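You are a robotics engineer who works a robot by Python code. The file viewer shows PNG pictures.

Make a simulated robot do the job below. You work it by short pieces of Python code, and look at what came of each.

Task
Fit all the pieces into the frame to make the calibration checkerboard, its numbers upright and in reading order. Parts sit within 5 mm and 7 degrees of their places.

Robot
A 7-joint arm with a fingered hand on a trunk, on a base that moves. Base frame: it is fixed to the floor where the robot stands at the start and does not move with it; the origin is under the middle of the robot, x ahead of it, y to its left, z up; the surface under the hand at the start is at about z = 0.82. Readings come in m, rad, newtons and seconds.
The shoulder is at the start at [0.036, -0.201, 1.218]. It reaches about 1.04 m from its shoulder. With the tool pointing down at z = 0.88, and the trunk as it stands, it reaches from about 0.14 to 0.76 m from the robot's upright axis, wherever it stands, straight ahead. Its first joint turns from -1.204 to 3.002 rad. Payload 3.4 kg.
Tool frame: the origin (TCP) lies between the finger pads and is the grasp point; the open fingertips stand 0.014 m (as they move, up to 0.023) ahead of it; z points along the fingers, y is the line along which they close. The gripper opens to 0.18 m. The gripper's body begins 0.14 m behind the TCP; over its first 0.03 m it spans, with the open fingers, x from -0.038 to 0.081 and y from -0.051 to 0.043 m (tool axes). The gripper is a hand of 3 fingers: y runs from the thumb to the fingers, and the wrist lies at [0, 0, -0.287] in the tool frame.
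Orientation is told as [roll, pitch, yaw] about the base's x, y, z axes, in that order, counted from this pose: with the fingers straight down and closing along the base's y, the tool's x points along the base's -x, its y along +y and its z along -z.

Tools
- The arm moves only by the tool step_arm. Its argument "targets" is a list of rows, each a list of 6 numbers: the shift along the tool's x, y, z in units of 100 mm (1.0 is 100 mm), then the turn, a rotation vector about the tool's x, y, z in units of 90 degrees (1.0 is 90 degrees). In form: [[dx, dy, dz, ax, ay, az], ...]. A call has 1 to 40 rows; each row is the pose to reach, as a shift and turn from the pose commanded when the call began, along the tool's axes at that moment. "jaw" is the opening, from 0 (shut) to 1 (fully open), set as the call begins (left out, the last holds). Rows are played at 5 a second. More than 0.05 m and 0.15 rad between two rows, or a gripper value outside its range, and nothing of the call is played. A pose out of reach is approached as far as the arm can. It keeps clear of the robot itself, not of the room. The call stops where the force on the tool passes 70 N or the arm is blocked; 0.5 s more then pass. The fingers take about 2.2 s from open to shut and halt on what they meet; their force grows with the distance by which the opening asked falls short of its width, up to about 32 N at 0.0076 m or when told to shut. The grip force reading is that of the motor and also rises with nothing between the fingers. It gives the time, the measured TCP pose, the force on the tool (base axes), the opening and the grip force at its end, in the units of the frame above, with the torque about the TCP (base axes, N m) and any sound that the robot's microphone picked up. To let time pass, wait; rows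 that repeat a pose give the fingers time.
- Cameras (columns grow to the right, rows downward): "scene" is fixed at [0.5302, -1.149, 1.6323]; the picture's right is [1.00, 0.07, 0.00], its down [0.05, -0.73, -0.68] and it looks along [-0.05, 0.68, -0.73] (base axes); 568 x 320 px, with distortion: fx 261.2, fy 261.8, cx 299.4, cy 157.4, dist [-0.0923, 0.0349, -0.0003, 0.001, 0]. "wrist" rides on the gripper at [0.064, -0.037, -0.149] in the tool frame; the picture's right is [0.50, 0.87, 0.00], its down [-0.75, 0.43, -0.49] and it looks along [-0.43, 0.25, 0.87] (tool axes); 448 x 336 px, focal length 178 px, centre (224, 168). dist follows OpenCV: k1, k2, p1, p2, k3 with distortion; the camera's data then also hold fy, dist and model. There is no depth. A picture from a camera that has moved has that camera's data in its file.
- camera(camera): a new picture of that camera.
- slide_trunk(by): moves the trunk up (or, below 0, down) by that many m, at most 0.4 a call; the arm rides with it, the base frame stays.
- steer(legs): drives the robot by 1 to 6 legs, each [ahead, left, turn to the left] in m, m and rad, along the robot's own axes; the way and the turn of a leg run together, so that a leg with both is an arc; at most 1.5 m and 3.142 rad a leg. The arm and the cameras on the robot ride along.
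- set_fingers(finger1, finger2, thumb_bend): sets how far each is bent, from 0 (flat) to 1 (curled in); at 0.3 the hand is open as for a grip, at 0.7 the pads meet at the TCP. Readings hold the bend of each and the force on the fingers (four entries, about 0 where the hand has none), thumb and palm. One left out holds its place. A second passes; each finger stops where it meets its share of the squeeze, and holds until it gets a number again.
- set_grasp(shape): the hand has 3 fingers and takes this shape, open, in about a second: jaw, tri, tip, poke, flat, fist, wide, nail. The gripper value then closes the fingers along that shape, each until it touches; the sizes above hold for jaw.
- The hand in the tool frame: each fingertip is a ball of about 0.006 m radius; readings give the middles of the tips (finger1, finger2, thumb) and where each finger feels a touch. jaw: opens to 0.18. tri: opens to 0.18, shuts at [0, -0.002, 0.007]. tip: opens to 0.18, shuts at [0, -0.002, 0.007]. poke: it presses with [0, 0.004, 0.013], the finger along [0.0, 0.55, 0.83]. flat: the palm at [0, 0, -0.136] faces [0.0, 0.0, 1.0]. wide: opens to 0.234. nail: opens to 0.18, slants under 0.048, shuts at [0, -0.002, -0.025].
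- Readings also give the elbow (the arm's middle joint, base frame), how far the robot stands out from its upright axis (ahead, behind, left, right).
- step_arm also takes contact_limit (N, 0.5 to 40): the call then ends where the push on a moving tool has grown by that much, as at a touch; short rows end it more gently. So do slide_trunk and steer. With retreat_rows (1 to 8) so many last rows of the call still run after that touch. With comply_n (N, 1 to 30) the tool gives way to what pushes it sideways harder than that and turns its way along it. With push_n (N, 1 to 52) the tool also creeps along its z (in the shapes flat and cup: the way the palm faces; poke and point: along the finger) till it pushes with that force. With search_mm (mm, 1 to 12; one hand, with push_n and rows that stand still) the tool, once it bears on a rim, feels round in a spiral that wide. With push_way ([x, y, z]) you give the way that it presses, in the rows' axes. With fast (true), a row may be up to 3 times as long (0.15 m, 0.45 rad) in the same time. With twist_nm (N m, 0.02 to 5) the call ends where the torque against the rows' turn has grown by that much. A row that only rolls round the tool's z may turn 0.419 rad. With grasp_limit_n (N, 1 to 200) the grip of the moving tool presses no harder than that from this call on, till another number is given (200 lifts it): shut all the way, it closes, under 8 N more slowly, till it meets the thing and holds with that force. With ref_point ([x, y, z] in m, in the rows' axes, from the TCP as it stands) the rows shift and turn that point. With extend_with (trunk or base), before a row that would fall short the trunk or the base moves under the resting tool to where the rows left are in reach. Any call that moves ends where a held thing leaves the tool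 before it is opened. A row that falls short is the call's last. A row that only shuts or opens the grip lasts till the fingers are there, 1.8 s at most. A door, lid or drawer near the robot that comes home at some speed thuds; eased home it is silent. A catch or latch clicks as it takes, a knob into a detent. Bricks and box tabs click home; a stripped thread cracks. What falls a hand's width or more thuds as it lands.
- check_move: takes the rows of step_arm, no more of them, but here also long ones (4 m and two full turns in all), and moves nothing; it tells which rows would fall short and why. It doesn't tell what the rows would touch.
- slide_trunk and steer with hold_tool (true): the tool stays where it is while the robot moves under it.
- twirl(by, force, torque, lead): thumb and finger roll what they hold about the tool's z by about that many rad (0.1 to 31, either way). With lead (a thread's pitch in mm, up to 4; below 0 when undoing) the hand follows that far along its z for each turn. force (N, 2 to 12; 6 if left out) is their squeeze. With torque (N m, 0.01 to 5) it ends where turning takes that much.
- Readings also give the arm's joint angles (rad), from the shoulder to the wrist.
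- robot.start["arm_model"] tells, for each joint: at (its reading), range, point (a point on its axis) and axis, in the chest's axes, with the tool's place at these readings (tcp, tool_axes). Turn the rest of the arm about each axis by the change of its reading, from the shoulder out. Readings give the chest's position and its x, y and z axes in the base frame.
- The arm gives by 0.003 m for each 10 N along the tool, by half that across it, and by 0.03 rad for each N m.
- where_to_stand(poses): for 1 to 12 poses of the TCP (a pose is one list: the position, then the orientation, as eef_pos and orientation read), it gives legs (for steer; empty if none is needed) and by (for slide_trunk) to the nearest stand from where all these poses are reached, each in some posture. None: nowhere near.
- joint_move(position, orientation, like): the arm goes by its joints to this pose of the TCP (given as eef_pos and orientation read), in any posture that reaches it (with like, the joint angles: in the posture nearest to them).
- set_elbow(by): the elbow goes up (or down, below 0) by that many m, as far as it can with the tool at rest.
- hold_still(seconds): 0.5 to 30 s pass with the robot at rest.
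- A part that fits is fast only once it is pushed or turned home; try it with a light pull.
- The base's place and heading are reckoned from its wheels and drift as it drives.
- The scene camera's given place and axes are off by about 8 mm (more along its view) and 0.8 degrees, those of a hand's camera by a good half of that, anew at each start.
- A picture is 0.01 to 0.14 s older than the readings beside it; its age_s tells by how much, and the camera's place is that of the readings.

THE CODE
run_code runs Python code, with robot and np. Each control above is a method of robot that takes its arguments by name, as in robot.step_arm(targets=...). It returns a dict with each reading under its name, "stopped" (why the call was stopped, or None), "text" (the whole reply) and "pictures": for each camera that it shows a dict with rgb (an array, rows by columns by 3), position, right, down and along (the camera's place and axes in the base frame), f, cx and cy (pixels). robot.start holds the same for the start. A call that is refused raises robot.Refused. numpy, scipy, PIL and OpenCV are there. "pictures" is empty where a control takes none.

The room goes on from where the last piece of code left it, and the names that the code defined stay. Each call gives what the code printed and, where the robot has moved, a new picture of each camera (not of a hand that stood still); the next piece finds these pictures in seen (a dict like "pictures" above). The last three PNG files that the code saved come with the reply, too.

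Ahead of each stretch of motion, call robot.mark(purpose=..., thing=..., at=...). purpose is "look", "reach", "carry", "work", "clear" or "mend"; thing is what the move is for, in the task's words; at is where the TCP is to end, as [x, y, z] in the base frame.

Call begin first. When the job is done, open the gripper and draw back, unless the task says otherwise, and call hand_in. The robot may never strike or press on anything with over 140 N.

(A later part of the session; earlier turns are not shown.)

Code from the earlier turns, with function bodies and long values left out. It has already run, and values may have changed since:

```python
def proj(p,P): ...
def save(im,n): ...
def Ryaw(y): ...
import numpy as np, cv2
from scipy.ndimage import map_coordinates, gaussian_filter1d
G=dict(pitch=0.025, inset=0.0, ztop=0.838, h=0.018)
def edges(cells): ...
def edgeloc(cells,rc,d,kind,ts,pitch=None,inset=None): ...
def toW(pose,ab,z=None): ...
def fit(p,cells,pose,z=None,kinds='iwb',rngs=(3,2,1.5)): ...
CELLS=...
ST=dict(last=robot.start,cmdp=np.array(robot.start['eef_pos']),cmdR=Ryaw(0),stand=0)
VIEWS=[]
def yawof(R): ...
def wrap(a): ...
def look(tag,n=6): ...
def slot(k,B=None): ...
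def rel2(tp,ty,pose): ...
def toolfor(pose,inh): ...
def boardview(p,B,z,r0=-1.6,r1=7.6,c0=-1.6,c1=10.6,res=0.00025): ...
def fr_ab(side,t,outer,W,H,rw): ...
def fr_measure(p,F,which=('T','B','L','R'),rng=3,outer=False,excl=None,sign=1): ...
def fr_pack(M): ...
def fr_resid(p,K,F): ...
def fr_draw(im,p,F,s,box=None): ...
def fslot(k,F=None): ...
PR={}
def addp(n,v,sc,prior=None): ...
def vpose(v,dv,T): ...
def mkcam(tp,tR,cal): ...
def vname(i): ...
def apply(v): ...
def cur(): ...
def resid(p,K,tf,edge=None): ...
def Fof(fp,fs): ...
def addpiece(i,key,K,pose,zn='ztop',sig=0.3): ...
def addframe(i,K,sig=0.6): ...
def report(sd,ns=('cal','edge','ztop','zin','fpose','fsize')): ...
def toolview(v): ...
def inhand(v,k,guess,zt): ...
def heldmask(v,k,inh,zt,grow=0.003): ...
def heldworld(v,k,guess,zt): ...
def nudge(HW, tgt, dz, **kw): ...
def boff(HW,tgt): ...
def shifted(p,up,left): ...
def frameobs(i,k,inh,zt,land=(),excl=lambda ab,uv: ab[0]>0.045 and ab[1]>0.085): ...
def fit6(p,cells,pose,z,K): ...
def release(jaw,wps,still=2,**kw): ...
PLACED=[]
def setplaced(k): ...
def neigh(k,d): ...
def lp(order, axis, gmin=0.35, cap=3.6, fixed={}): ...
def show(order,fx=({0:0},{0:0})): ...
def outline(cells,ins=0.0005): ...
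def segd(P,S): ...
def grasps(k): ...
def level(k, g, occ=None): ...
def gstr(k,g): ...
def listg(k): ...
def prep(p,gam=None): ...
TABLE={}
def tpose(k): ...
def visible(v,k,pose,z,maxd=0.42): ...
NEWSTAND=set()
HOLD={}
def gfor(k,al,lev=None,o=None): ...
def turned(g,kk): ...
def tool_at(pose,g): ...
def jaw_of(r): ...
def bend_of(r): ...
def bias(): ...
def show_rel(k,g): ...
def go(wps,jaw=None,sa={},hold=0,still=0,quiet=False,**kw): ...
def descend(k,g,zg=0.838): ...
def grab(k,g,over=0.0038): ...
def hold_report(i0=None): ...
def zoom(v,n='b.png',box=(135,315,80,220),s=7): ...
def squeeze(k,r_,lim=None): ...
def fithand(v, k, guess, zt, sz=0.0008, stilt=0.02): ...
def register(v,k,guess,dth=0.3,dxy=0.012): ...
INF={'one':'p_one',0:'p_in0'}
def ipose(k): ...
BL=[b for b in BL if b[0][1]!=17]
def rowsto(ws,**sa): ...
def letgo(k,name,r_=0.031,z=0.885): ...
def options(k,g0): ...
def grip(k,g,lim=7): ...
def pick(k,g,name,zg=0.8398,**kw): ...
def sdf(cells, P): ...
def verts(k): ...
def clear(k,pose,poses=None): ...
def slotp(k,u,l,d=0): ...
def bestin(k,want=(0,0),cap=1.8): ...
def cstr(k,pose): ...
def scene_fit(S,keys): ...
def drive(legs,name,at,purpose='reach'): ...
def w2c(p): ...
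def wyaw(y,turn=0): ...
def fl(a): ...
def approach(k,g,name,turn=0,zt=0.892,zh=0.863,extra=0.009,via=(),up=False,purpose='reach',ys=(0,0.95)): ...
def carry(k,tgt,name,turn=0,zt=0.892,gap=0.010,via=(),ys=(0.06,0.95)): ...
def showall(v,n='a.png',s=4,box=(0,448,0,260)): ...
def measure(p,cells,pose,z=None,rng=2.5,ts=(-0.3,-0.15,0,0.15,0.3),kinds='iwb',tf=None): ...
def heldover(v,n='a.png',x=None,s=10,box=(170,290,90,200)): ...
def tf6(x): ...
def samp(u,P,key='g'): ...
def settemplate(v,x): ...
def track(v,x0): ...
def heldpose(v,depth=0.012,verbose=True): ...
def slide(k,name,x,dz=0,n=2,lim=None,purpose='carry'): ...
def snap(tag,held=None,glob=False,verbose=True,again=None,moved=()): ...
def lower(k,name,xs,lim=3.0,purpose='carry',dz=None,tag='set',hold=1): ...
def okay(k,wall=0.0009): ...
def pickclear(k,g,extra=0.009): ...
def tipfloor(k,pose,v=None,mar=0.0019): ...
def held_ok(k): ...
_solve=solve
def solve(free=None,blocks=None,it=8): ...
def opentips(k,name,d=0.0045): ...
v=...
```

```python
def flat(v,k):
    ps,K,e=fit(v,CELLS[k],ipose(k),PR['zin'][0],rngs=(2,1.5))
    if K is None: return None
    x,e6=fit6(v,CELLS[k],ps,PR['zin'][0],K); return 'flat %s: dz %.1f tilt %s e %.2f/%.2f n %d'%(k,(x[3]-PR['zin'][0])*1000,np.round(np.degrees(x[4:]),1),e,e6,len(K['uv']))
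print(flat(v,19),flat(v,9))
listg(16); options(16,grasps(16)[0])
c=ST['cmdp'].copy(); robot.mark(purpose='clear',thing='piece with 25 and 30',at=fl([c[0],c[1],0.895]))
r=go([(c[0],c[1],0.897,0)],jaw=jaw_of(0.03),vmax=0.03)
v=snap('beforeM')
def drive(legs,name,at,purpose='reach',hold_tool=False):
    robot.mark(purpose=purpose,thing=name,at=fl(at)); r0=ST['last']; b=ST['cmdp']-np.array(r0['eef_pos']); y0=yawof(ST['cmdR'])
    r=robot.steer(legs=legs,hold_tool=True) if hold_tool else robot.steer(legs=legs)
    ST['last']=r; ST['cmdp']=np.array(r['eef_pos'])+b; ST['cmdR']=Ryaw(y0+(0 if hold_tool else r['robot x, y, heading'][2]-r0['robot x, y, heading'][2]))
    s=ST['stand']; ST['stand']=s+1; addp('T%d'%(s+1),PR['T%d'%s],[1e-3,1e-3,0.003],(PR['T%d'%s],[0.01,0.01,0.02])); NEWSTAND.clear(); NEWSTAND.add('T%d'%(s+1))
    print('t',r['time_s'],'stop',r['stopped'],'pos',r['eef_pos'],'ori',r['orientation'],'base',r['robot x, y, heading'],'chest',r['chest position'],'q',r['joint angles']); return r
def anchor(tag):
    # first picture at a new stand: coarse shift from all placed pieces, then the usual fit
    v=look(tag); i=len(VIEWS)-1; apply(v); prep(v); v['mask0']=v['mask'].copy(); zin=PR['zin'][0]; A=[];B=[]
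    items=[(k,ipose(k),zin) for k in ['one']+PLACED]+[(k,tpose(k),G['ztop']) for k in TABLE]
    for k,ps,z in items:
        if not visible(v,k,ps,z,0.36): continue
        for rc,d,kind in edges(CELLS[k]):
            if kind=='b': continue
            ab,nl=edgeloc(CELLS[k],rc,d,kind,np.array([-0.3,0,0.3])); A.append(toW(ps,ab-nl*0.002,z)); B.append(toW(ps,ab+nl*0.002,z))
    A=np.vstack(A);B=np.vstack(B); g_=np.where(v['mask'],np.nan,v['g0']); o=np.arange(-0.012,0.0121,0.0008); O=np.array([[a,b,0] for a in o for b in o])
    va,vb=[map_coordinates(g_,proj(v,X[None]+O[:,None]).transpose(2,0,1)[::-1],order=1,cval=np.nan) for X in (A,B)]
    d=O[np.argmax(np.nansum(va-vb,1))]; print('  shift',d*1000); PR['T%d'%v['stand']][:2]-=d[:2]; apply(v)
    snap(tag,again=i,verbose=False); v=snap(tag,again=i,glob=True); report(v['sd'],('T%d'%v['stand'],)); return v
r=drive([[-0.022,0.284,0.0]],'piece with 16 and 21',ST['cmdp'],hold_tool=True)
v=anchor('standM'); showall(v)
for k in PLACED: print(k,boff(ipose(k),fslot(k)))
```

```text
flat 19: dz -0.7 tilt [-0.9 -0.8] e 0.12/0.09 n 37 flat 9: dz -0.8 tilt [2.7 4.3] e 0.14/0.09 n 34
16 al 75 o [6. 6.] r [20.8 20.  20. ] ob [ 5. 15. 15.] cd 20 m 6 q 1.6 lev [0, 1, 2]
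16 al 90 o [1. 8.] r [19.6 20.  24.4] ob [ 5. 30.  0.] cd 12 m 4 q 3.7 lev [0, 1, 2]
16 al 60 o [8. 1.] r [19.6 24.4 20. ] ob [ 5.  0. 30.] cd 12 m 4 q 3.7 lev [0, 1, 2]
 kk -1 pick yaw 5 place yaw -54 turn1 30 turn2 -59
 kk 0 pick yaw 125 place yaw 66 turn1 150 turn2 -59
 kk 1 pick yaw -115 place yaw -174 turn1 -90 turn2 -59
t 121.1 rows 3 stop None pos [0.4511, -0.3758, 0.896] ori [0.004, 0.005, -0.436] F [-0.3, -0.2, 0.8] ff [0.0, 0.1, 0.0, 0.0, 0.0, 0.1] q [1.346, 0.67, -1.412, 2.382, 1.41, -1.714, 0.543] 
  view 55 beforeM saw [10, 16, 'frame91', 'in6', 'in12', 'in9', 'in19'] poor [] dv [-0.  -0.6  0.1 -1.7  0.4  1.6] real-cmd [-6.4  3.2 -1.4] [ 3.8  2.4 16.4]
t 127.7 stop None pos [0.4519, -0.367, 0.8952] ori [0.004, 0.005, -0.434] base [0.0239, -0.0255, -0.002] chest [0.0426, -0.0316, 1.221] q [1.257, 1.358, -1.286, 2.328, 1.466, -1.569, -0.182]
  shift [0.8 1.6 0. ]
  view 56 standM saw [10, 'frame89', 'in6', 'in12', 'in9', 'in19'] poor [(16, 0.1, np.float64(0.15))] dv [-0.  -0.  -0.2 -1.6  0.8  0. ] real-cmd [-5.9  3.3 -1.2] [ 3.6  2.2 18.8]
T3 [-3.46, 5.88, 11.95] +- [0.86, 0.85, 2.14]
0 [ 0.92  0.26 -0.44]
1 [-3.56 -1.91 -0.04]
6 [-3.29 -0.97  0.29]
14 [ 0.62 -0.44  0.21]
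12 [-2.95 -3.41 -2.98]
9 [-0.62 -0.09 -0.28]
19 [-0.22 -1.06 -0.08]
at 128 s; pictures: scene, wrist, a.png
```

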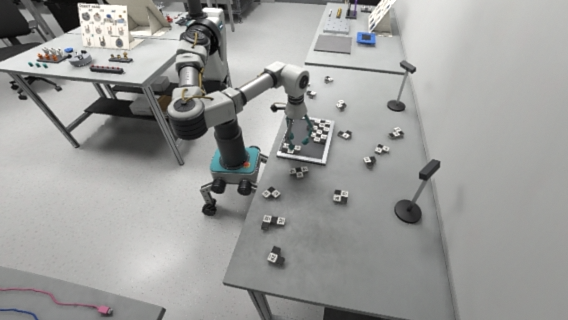

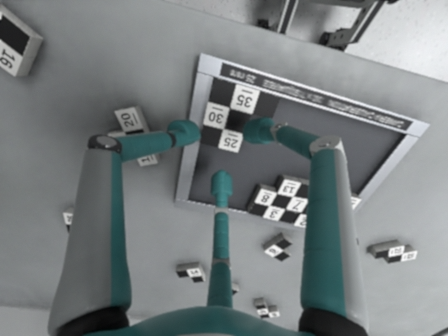

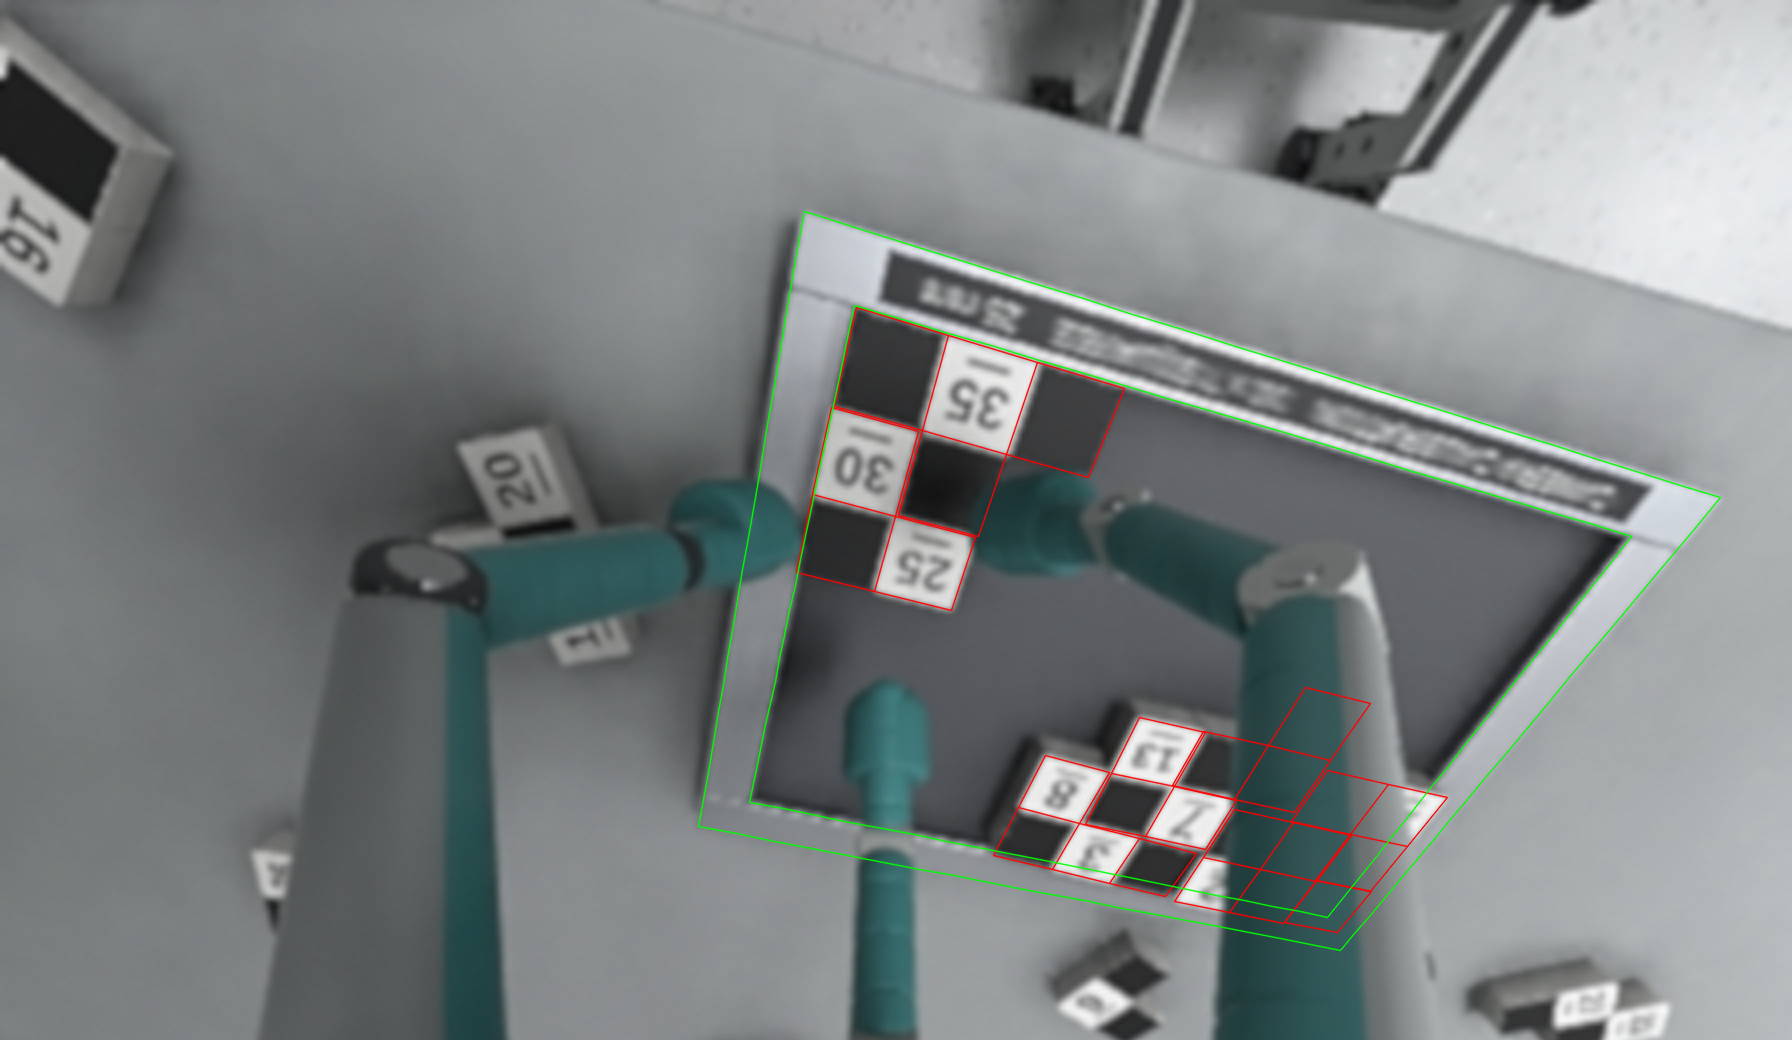

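```python
NEWSTAND.clear()
g=turned(grasps(16)[0],-1); print(pickclear(16,g)); v=pick(16,g,'piece with 16 and 21',zg=0.8398); zoom(v,'a.png')
if held_ok(16):
    v=carry(16,slotp(16,-1.2,-0.6),'piece with 16 and 21'); zoom(v)
```

```text
{}
t 129.9 rows 9 stop None pos [0.3732, -0.58, 0.8627] ori [0.004, 0.002, 0.086] F [0.7, -0.1, -0.5] ff [0.0, 0.1, 0.1, 0.1, 0.1, 0.1] q [1.21, 1.772, -1.422, 2.135, 1.499, -1.316, -1.281] 
  view 57 hover16 saw [15, 16, 17] poor [] dv [-0.1 -1.5 -0.7  4.2 -2.1  1.4] real-cmd [-2.5  1.4 -2.3] [ 7.4 -0.5 22.8]
  tool off grasp pose mm [ 0.9 -1.2] deg 0.5 z 0.8619
t 131.0 rows 4 stop None pos [0.3734, -0.5804, 0.8409] ori [0.004, 0.003, 0.076] F [0.2, 0.4, 0.1] ff [0.0, 0.0, 0.0, 0.0, 0.1, 0.1] q [1.178, 1.756, -1.454, 2.122, 1.468, -1.262, -1.264] 
  view 58 down16 saw [15, 16, 17] poor [] dv [-0.8 -0.8  0.1  3.  -1.   2.4] real-cmd [-2.   1.1 -1.9] [ 7.8  1.7 23.1]
  tool off grasp pose mm [ 0.5 -0.4] deg 0.0 z 0.8401
t 132.1 grip 6.9 [6.6, 6.5, 0.0, 0.1, 7.7, 0.0] open 0.0285 tips [[0.0183, 0.0096, 0.0067], [-0.0166, 0.0105, 0.0071], [0.0004, -0.0177, 0.0074]] touch [[0.015, 0.0071, 0.0073], [-0.0154, 0.0081, 0.007], [0.0001, -0.0148, 0.0073]] r [20.7 19.6 17.7] F [-0.8, 0.5, 0.5]
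  view 59 grip16 saw [15, 17] poor [] dv [-0.8 -0.5  0.2  0.5  0.   0.6] real-cmd [-1.9  1.5 -1.8] [ 5.4  1.9 21.3]
  in hand [-0.13 -6.57] 45.34 e 0.08 | 6dof [-0.54 -6.68 -4.09] [45.43  0.68 -1.1 ] 0.043 zt -5.1 n 34 moved [0.3 1.5 0.3]
  held [-0.13 -6.56 -5.14] [45.28, -0.18, -0.49] [-0.14  1.02] e 0.07 | off slot (up,left,deg) [ -60.54 -436.31   59.61] bottom over tops [-23.8 -23.6] tips [-18.  -18.4 -18.7]
t 135.5 rows 14 stop None pos [0.5101, -0.1639, 0.8772] ori [0.006, 0.005, -0.965] F [-0.7, -0.4, 0.1] ff [6.2, 5.8, 0.1, 0.0, 8.0, 0.0] q [1.288, 0.813, -1.347, 2.201, 1.37, -1.681, 0.74] 
  view 60 carry16 saw [15, 'frame55', 'inone', 'in0', 'in1', 'in6', 'in12', 'in9', 'in19'] poor [] dv [-0.   0.3  0.1 -0.6  0.4 -0.5] real-cmd [-8.5  3.3  0.4] [ 5.9 -1.2 19.5]
  held [ 0.14 -6.98 -5.39] [44.68, 0.29, 0.21]  e 0.09 | off slot (up,left,deg) [-2.93 -1.05 -0.71] bottom over tops [12.7 13.4] tips [18.7 18.6 18.6]
  gaps {'L': 2.05, 1: 1.58, 14: 4.23}
at 135 s; pictures: scene, wrist, a.png, b.png
```

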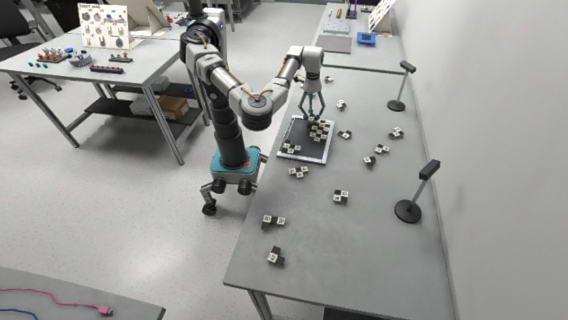

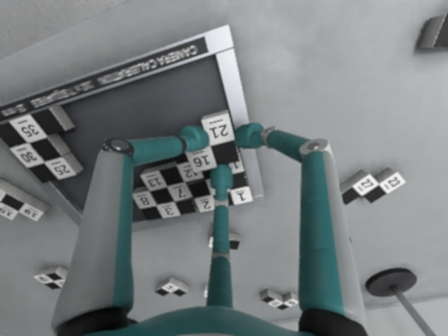

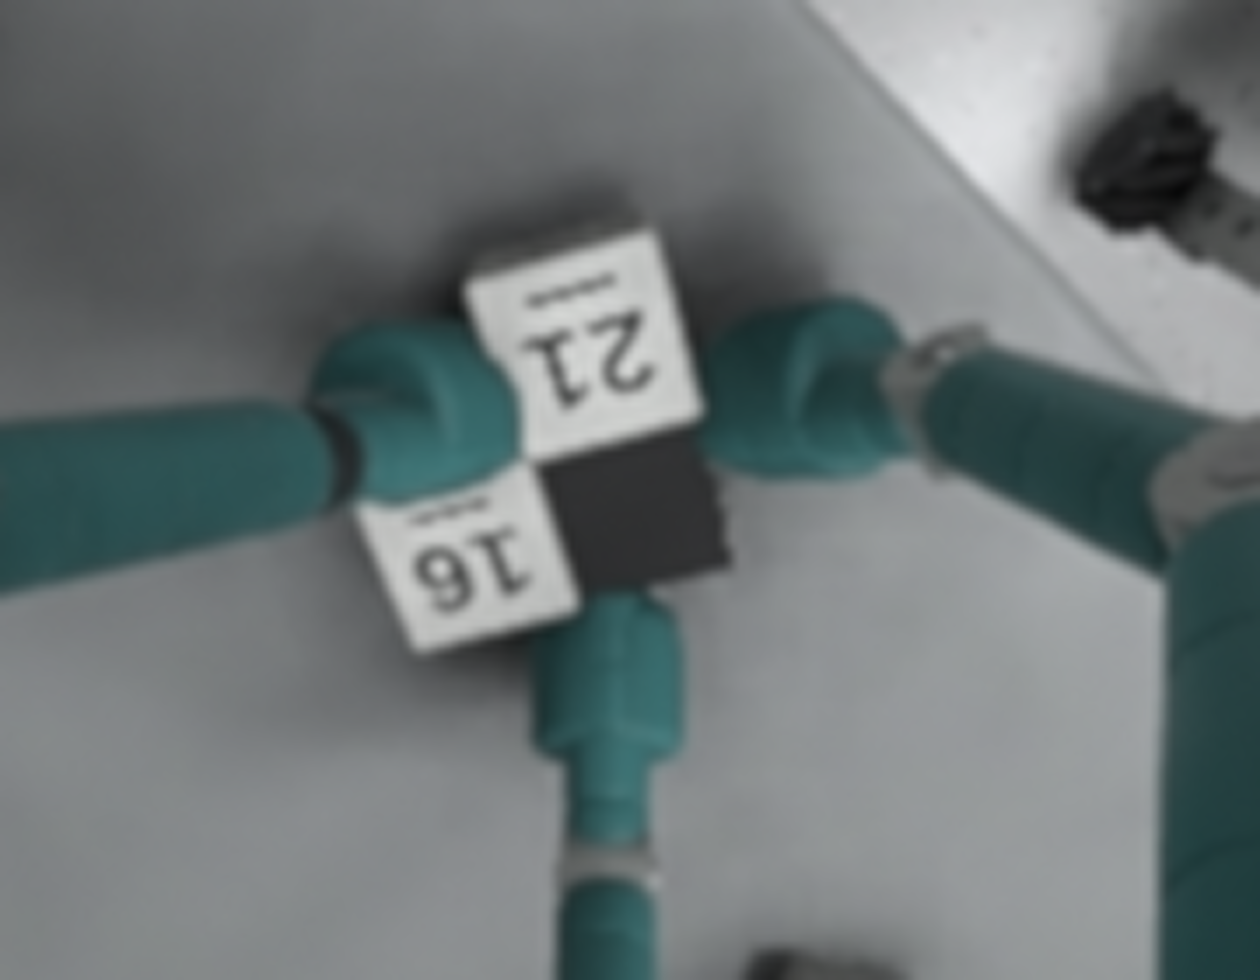

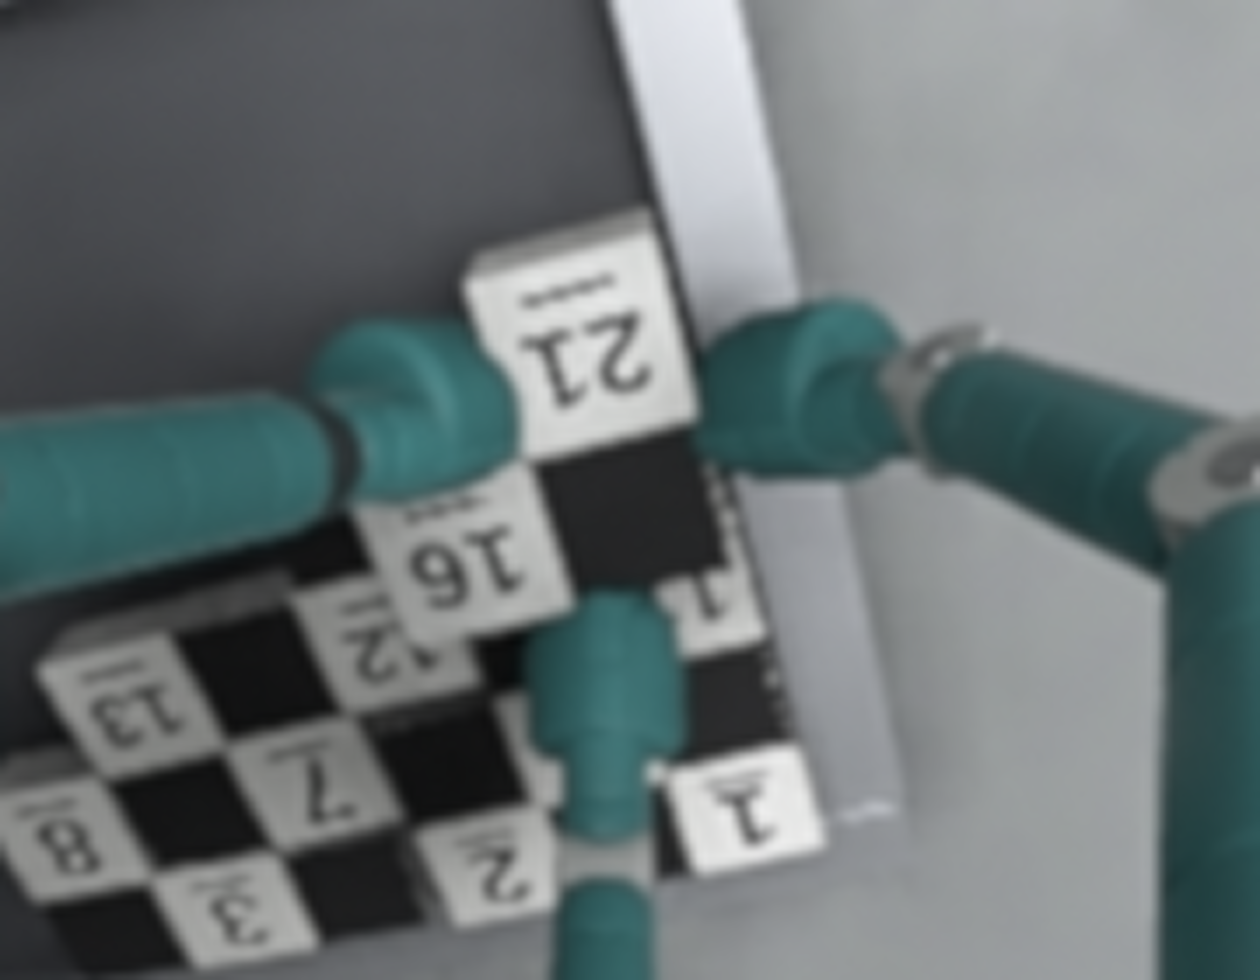

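```python
v=lower(16,'piece with 16 and 21',[(-1.5,-0.9,0),(2.2,-1.1,0)])
if okay(16,0.0015): v=opentips(16,'piece with 16 and 21'); print(flat(v,16))
zoom(v); listg(13); listg(3); listg(17)
```

```text
sink [27.4 25.4 16.7 31.7]
t 137.3 rows 8 stop None pos [0.5136, -0.1631, 0.8595] ori [0.006, 0.009, -0.955] F [-0.6, 0.2, -0.1] ff [5.5, 6.1, 0.1, 0.0, 7.9, 0.1] q [1.262, 0.806, -1.365, 2.176, 1.333, -1.658, 0.716] 
  view 61 set16 saw [5, 'frame54', 'inone', 'in0', 'in1', 'in6', 'in12', 'in9', 'in19'] poor [] dv [ 0.5  0.4 -0.3 -1.2  2.8 -2.2] real-cmd [-9.4  4.8 -0.6] [ 8.4  2.  15.3]
  held [-0.2  -7.84 -5.59] [45.49, -0.04, 1.0]  e 0.08 | off slot (up,left,deg) [0.3  0.05 0.57] bottom over tops [-5.4 -4.2] tips [1.  1.3 0.9]
  gaps {'L': 1.1, 1: 2.88, 14: 1.14}
13 al 90 o [4. 0.] r [34.  34.  25.6] ob [30. 30.  0.] cd 11 m 13 q 7.3 lev [0, 1, 0]
13 al 60 o [0. 4.] r [34.  25.6 34. ] ob [30.  0. 30.] cd 11 m 13 q 7.3 lev [1, 1, 0]
13 al 0 o [ 0. -4.] r [34.  34.  25.6] ob [30. 30.  0.] cd 11 m 13 q 7.3 lev [1, 0, 0]
13 al 30 o [-4.  0.] r [25.6 34.  34. ] ob [ 0. 30. 30.] cd 11 m 13 q 7.3 lev [1, 1, 0]
3 al 75 o [6. 6.] r [20.8 20.  20. ] ob [ 5. 15. 15.] cd 20 m 6 q 1.6 lev [0, 2, 2]
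3 al 90 o [1. 8.] r [19.6 20.  24.4] ob [ 5. 30.  0.] cd 12 m 4 q 3.7 lev [0, 2, 2]
3 al 60 o [8. 1.] r [19.6 24.4 20. ] ob [ 5.  0. 30.] cd 12 m 4 q 3.7 lev [0, 2, 2]
17 al 105 o [15. -3.] r [20.8 19.6 21.6] ob [15.  5. 15.] cd 21 m -4 q 3.1 lev [0, 0, 2]
17 al 90 o [11. -6.] r [20.  19.2 24.8] ob [30.  5.  0.] cd 12 m -1 q 4.7 lev [0, 0, 2]
17 al 0 o [18.  1.] r [19.6 20.4 24.4] ob [ 5. 30.  0.] cd 13 m -6 q 5.2 lev [0, 2, 0]
17 al 0 o [16.  3.] r [16.4 22.8 26.4] ob [ 5. 30.  0.] cd 15 m -6 q 6.4 lev [0, 0, 0]
17 al 30 o [-22.  -6.] r [26.4 19.2 20. ] ob [ 0. 30. 30.] cd 12 m -12 q 9.6 lev [1, 0, 0]
at 137 s; pictures: scene, wrist, b.png
```

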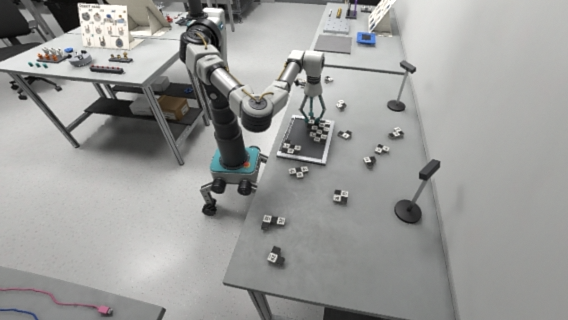

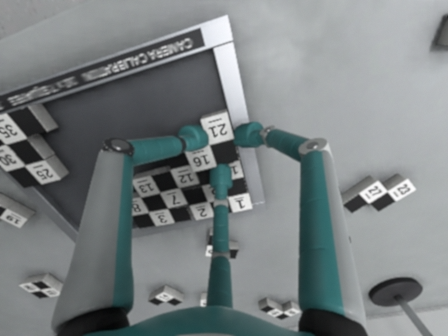

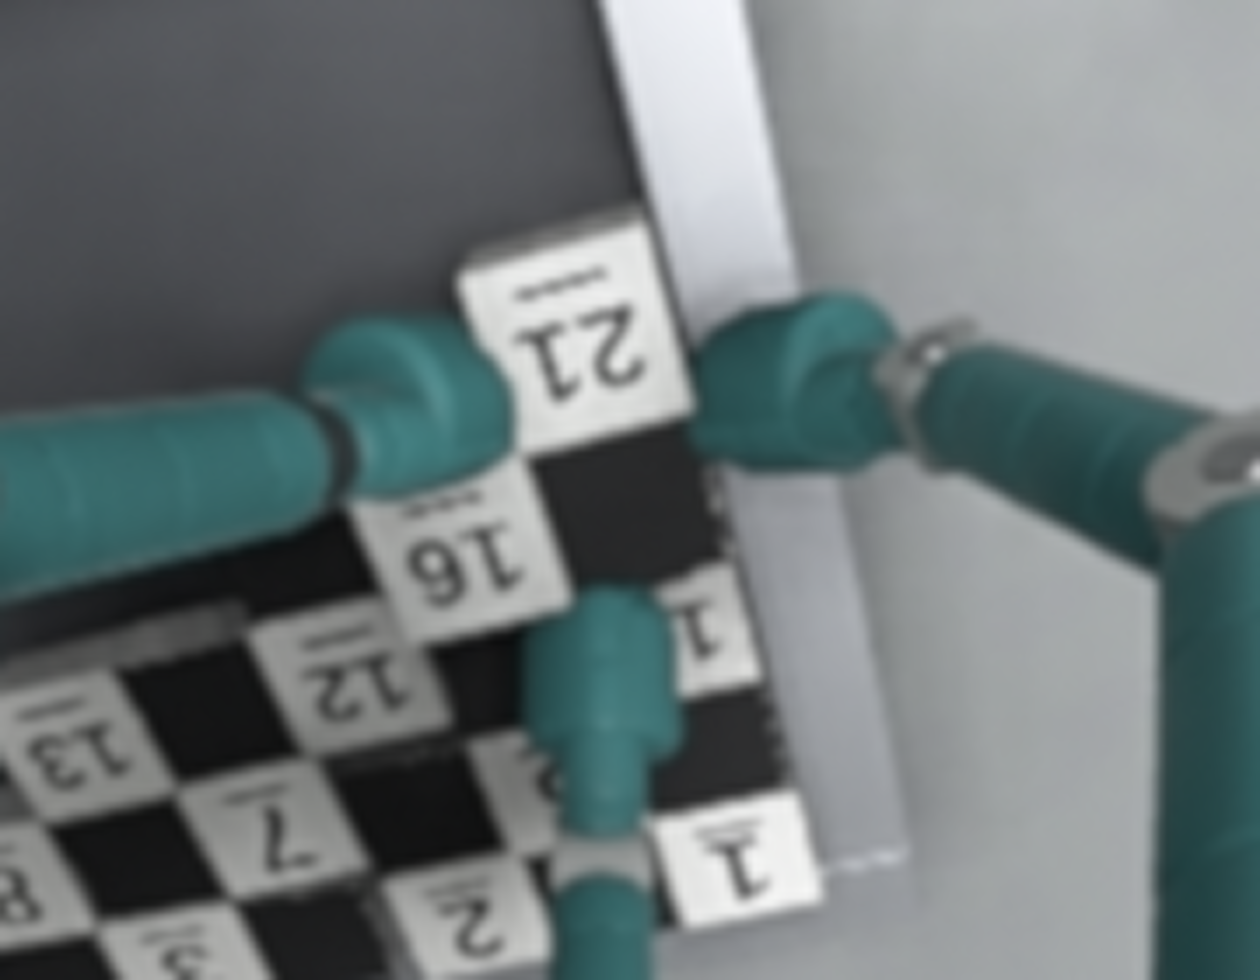

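```python
v=slide(16,'piece with 16 and 21',(2.0,-1.7,0),0.0006,n=3)
if okay(16,0.0015): v=opentips(16,'piece with 16 and 21'); print(flat(v,16))
zoom(v)
```

```text
t 138.5 rows 3 stop None pos [0.5153, -0.166, 0.8606] ori [-0.001, 0.004, -0.963] F [0.2, 0.9, -0.6] ff [5.5, 6.1, 0.0, 0.1, 8.2, 0.0] q [1.265, 0.805, -1.363, 2.169, 1.337, -1.665, 0.717] 
  view 62 slide16 saw [5, 'frame61', 'inone', 'in0', 'in1', 'in6', 'in12', 'in9', 'in19'] poor [] dv [ 0.5  0.6  0.7  0.2  1.8 -2.3] real-cmd [-9.2  4.6  0.1] [ 3.2  3.6 17.8]
  held [-0.05 -8.   -5.69] [45.1, 0.04, 1.17]  e 0.09 | off slot (up,left,deg) [ 2.26 -2.19 -0.24] bottom over tops [-4.2 -3.1] tips [2.3 2.6 2.2]
  gaps {'L': 3.42, 1: 0.57, 14: -0.79}
t 139.3 opened [19.3 19.5 18.9] [24.1 23.6 25.5] [0.1, 0.0, 0.1, 0.0, 0.0, 0.1] None 
  view 63 after16 saw [5, 'frame52', 'inone', 'in0', 'in1', 'in6', 'in14', 'in12', 'in9', 'in19', 'in16'] poor [] dv [ 0.6  0.8  0.7 -0.1  1.8 -2.5] real-cmd [-9.2  4.8  0.3] [ 3.1  3.5 17.6]
   now 14 [ 1.06 -0.43 -0.45]
   now 16 [ 1.4  -2.62  0.43]
  before [ 2.26 -2.19 -0.24] after [ 1.4  -2.62  0.43] {'L': 3.82, 1: 0.25, 14: 0.23}
flat 16: dz 0.6 tilt [0.7 0.6] e 0.06/0.05 n 33
at 139 s; pictures: scene, wrist, b.png
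```

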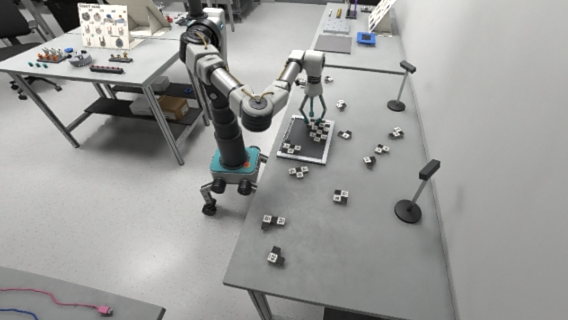

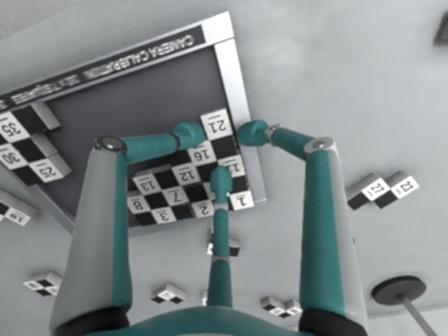

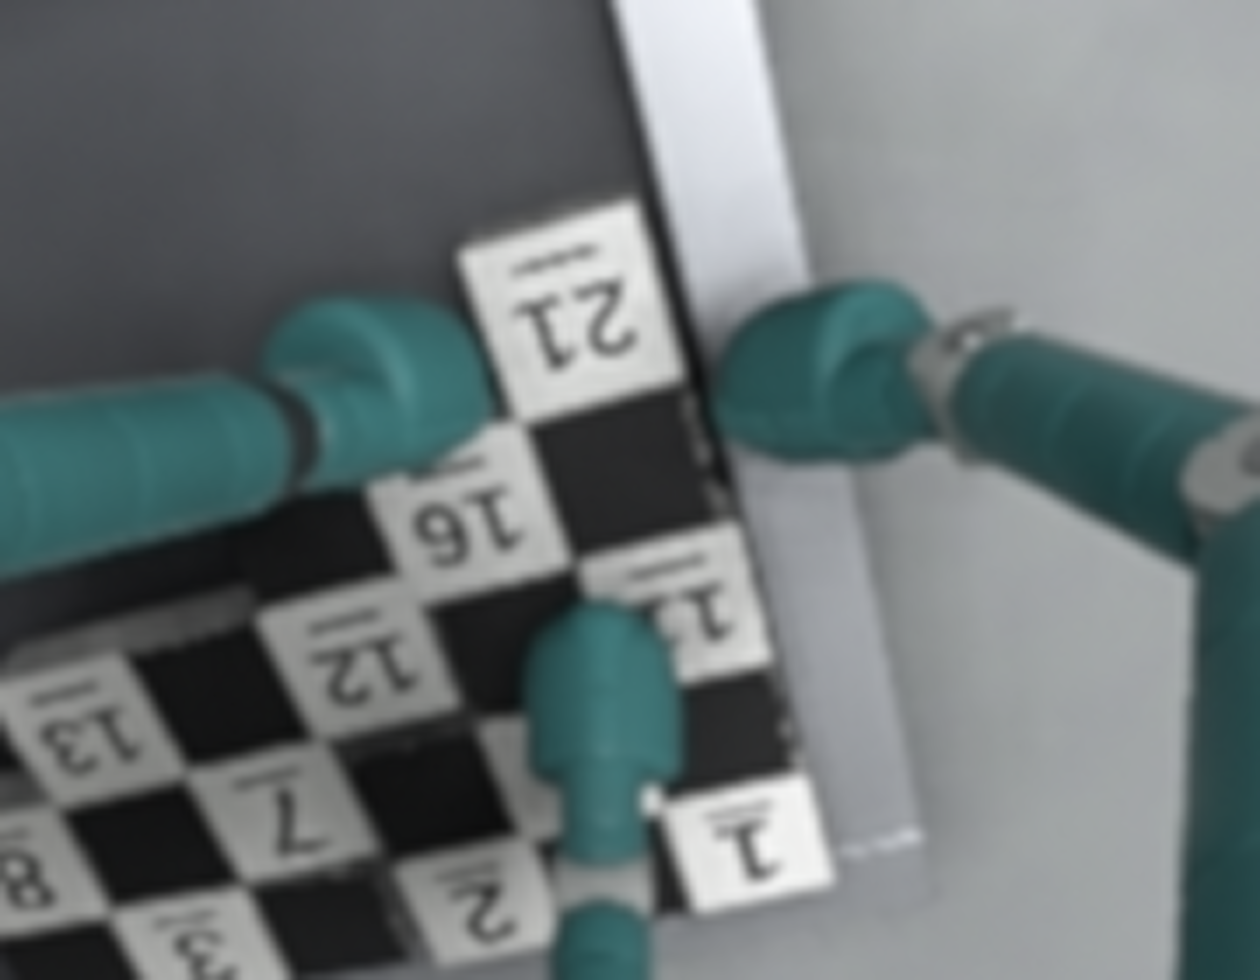

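```python
g0=gfor(13,30,o=(-6,0)); print(gstr(13,g0)); options(13,g0)
g=turned(g0,-1); print(pickclear(13,g,0.008)); v=pick(13,g,'piece with 26 and 31',zg=0.8392,up=True,extra=0.008); zoom(v,'a.png')
```

```text
al 30 o [-6.  0.] r [23.6 34.  34. ] ob [ 0. 30. 30.] cd 13 m 11 q 7.7 lev [1, 1, 0]
 kk -1 pick yaw -9 place yaw -99 turn1 47 turn2 -91
 kk 0 pick yaw 111 place yaw 21 turn1 167 turn2 -91
 kk 1 pick yaw -129 place yaw 141 turn1 -73 turn2 -91
{}
t 143.2 rows 14 stop None pos [0.6331, -0.5945, 0.8609] ori [0.002, 0.008, -0.162] F [-0.4, 0.6, -0.2] ff [0.0, 0.0, 0.0, 0.0, 0.1, 0.0] q [1.319, 1.061, -1.286, 1.237, 1.426, -1.546, -1.253] 
  view 64 hover13 saw [15, 13] poor [] dv [-0.1 -0.5 -0.2  0.7 -0.8 -1.4] real-cmd [-2.7  4.8 -2.8] [ 3.6  4.8 16.3]
  tool off grasp pose mm [ 1.4 -1.4] deg 0.0 z 0.8599
t 144.2 rows 3 stop None pos [0.6329, -0.5921, 0.8396] ori [0.002, 0.008, -0.162] F [0.5, -0.4, 0.3] ff [0.0, 0.1, 0.0, 0.0, 0.0, 0.0] q [1.286, 1.054, -1.288, 1.234, 1.419, -1.511, -1.25] 
  view 65 down13 saw [13] poor [] dv [-0.1 -0.3  0.4  0.2 -0.5  0.9] real-cmd [-1.9  6.3 -2.6] [ 3.7  6.  19. ]
  tool off grasp pose mm [0.8 1.5] deg 0.2 z 0.8394
t 145.6 grip 7.2 [7.3, 7.3, 0.0, 0.0, 3.5, 0.0] open 0.0444 tips [[0.0284, 0.0131, 0.0074], [-0.0291, 0.0132, 0.0063], [-0.0006, -0.023, 0.0064]] touch [[0.0242, 0.0131, 0.0068], [-0.0246, 0.0131, 0.0073], [0.0, -0.0189, 0.0069]] r [31.3 32.  23. ] F [0.5, -0.2, -0.6]
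  view 66 grip13 saw [] poor [] dv [0. 0. 0. 0. 0. 0.] real-cmd [-1.9  6.7 -3. ] [ 3.7  6.2 18.2]
  in hand [-0.33  6.18] 89.73 e 0.161 | 6dof [-0.77  6.01 -3.31] [89.57  0.79 -2.3 ] 0.071 zt -4.4 n 43 moved [ 0.2  1.8 -0. ]
  held [-0.41  6.23 -4.23] [89.53, 0.29, -1.68] [-0.66  0.46  0.54] e 0.09 | off slot (up,left,deg) [ 249.63 -387.05   90.18] bottom over tops [-24.9 -23. ] tips [-19.9 -18.8 -18.9]
at 146 s; pictures: scene, wrist, a.png
```

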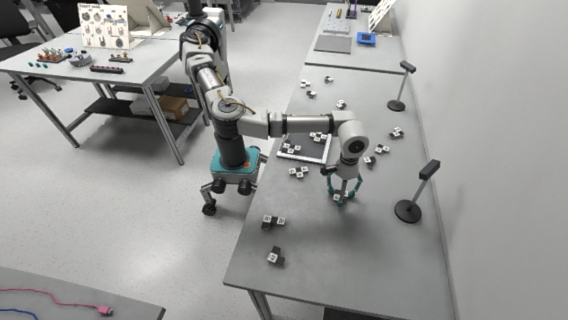

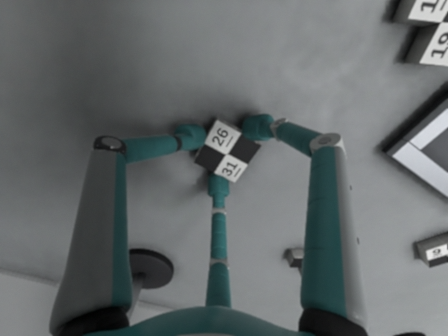

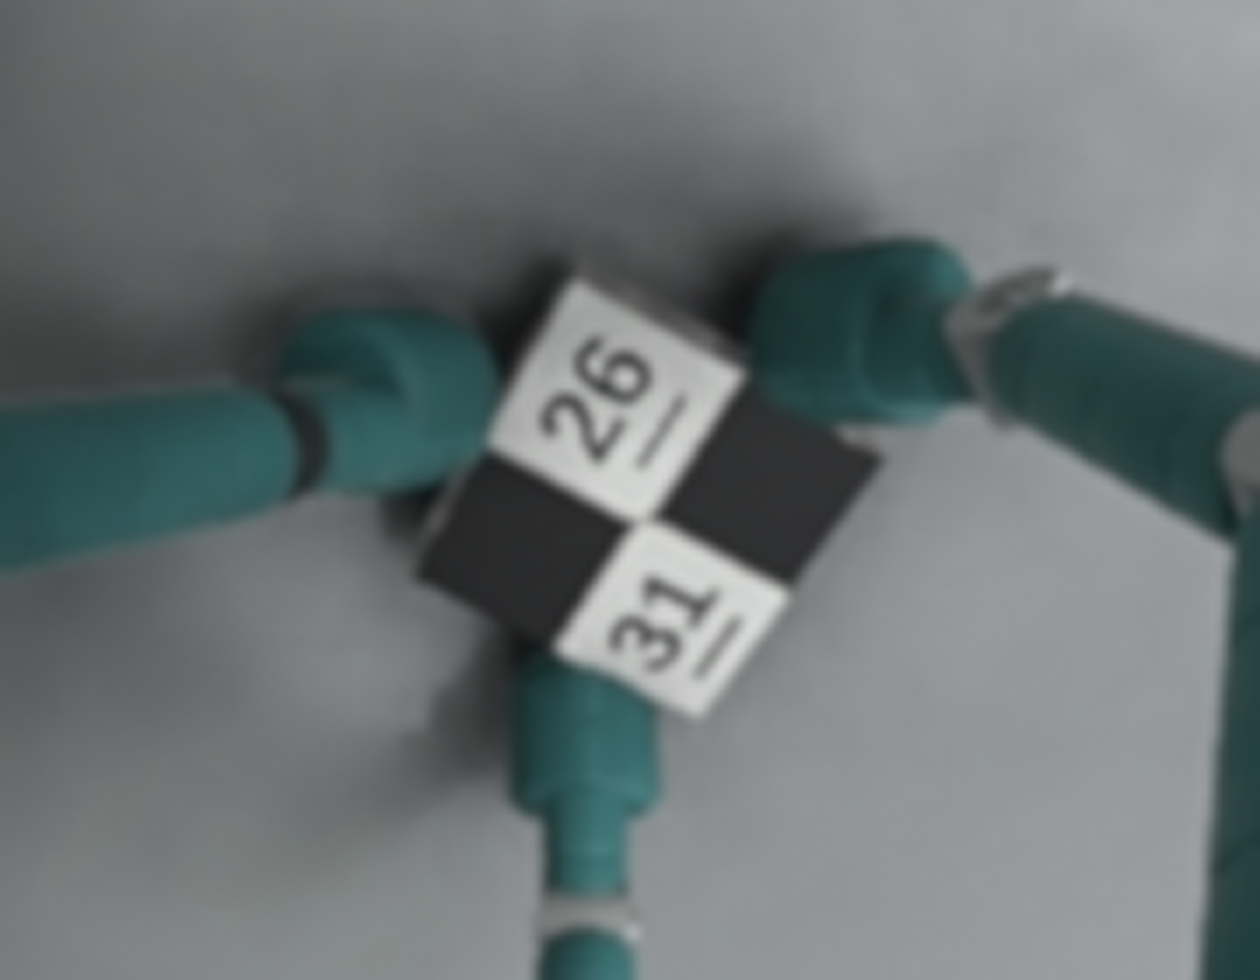

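```python
HOLD['inh'][2]=wrap(HOLD['inh'][2]+np.pi); HOLD.pop('tpl'); heldpose(v)
def uprighthand(v,n='c.png'):
    a=np.arange(0.045,-0.045,-0.0002); A,B=np.meshgrid(a,a,indexing='ij'); uv=proj(toolview(v),tf6(HOLD['x'])(np.stack([A.ravel(),B.ravel()],1))).reshape(len(a),len(a),2).astype(np.float32)
    save(cv2.remap(v['rgb'].astype(np.float32),uv[...,0],uv[...,1],cv2.INTER_CUBIC),n)
uprighthand(v)
def carry(k,tgt,name,turn=0,zt=0.892,gap=0.009,via=(),ys=(0.06,0.95),lim=None):
    t=toolfor(tgt,HOLD['inh']); c=ST['cmdp']; x,y=w2c(t[:2]); zh=PR['zin'][0]+gap+0.015-HOLD['zt']+0.001
    robot.mark(purpose='carry',thing=name,at=fl([x,y,0.859]))
    r=go([(c[0],c[1],zt)]+[tuple(p) for p in via]+[(x,y,zt),(x,y,zh,wyaw(t[2],turn))],blend=0.035,yawspan=ys,sa=dict(grasp_limit_n=lim) if lim else {})
    v=snap('carry%s'%k,held=k); heldpose(v); print('  gaps',cstr(k,HOLD['HW']),r['fingertips']); return v
print(np.degrees(wyaw(toolfor(slotp(13,0.3,-2.5),HOLD['inh'])[2])))
v=carry(13,slotp(13,0.5,-2.0),'piece with 26 and 31',lim=3.5); zoom(v)
```

```text
held [-0.41  6.23 -4.23] [-90.47, 0.29, -1.68] [-0.66  0.46  0.54] e 0.09 | off slot (up,left,deg) [ 249.63 -387.05  -89.82] bottom over tops [-24.9 -23. ] tips [-19.9 -18.8 -18.9]
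89.82224180419098
t 149.4 rows 16 stop None pos [0.4583, -0.1659, 0.8734] ori [0.005, -0.004, 1.406] F [0.4, 0.2, 0.4] ff [4.3, 4.3, 0.0, 0.0, 0.4, 0.0] q [1.288, 0.878, -1.398, 2.356, 1.361, -1.656, -1.529] 
  view 67 carry13 saw [3, 5, 'frame21', 'inone', 'in0', 'in1', 'in6', 'in14', 'in16'] poor [] dv [ 0.3  1.1 -0.3  0.1  0.  -2. ] real-cmd [-8.7  4.7 -0.9] [ 6.8  3.9 16.6]
  held [-0.49  7.03 -4.62] [-90.17, 0.1, -1.09]  e 0.09 | off slot (up,left,deg) [-1.9  -2.09  0.21] bottom over tops [8.4 9.4] tips [13.7 12.6 13.2]
  gaps {'B': -0.7, 'L': 3.35, 16: 4.21} [[0.0288, 0.0146, 0.007], [-0.0292, 0.0138, 0.0081], [0.0, -0.023, 0.0075]]
at 149 s; pictures: scene, wrist, c.png, b.png
```

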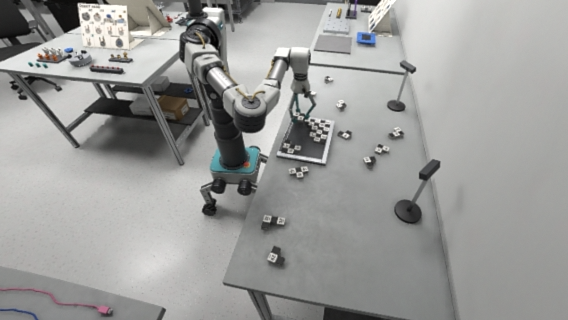

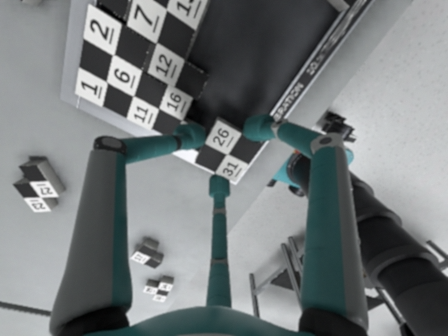

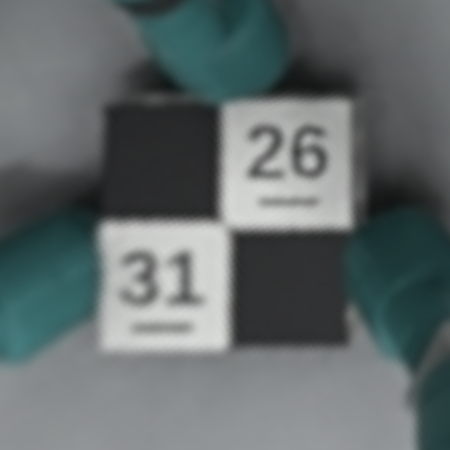

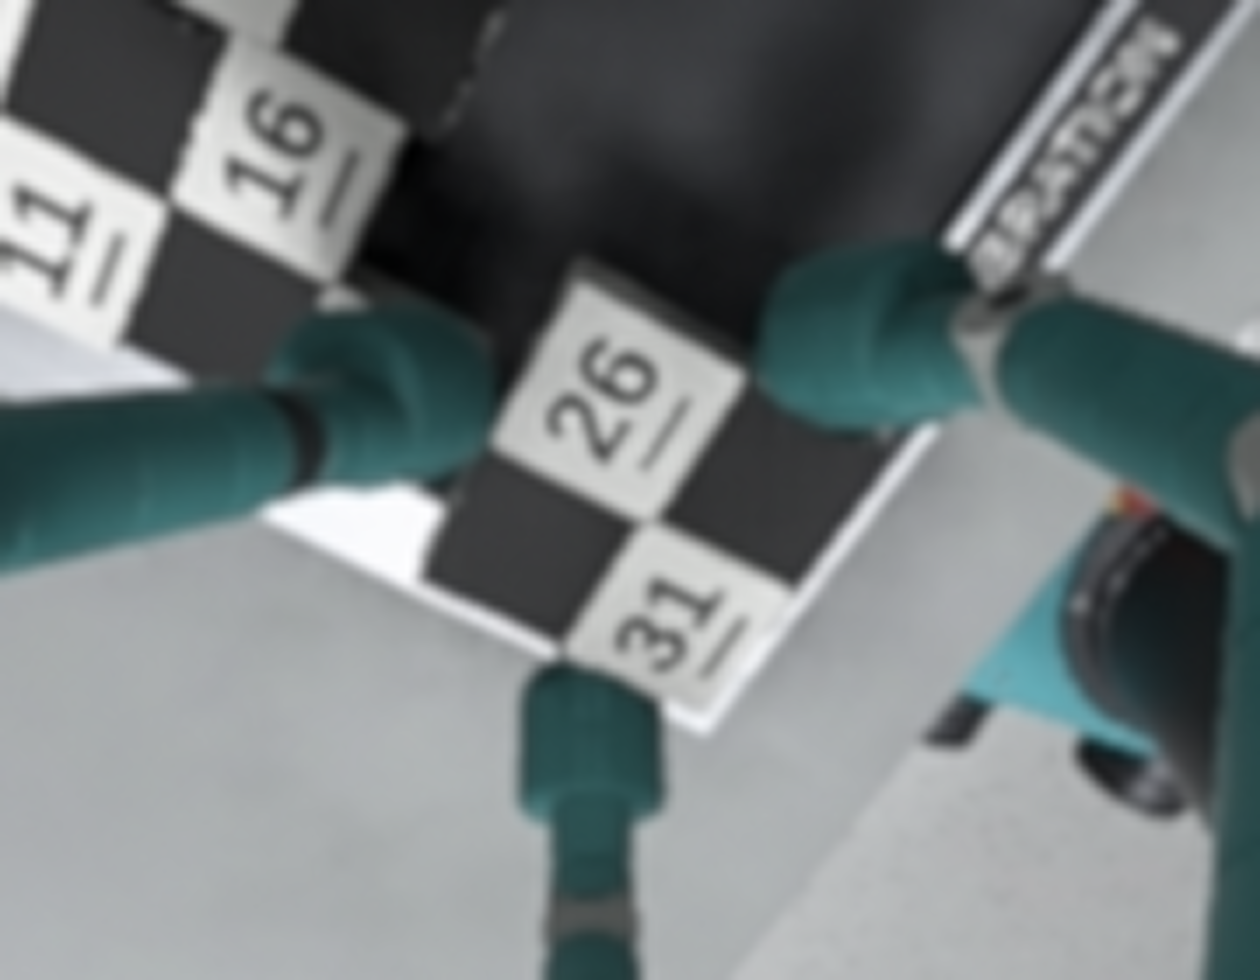

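```python
v=lower(13,'piece with 26 and 31',[(0.3,-1.8,0),(2.0,-1.8,0)]); zoom(v)
```

```text
sink [23.1 26.8 19.2 11.3]
t 151.0 rows 6 stop None pos [0.4604, -0.1663, 0.8621] ori [0.004, -0.006, 1.404] F [0.1, -0.7, 0.5] ff [4.3, 4.4, 0.1, 0.0, 0.5, 0.0] q [1.271, 0.874, -1.41, 2.34, 1.335, -1.642, -1.539] 
  view 68 set13 saw [3, 5, 'frame21', 'inone', 'in0', 'in1', 'in14', 'in16'] poor [] dv [ 0.3  0.7 -0.7  0.   0.8 -0.5] real-cmd [-9.7  4.7 -0.1] [ 7.6  4.2 20. ]
  held [-0.42  7.13 -4.75] [-90.17, 0.15, -1.18]  e 0.08 | off slot (up,left,deg) [ 0.88 -1.92  0.19] bottom over tops [-2.2 -1.2] tips [2.1 2.1 4. ]
  gaps {'B': 2.09, 'L': 3.18, 16: 1.41}
at 151 s; pictures: scene, wrist, b.png
```

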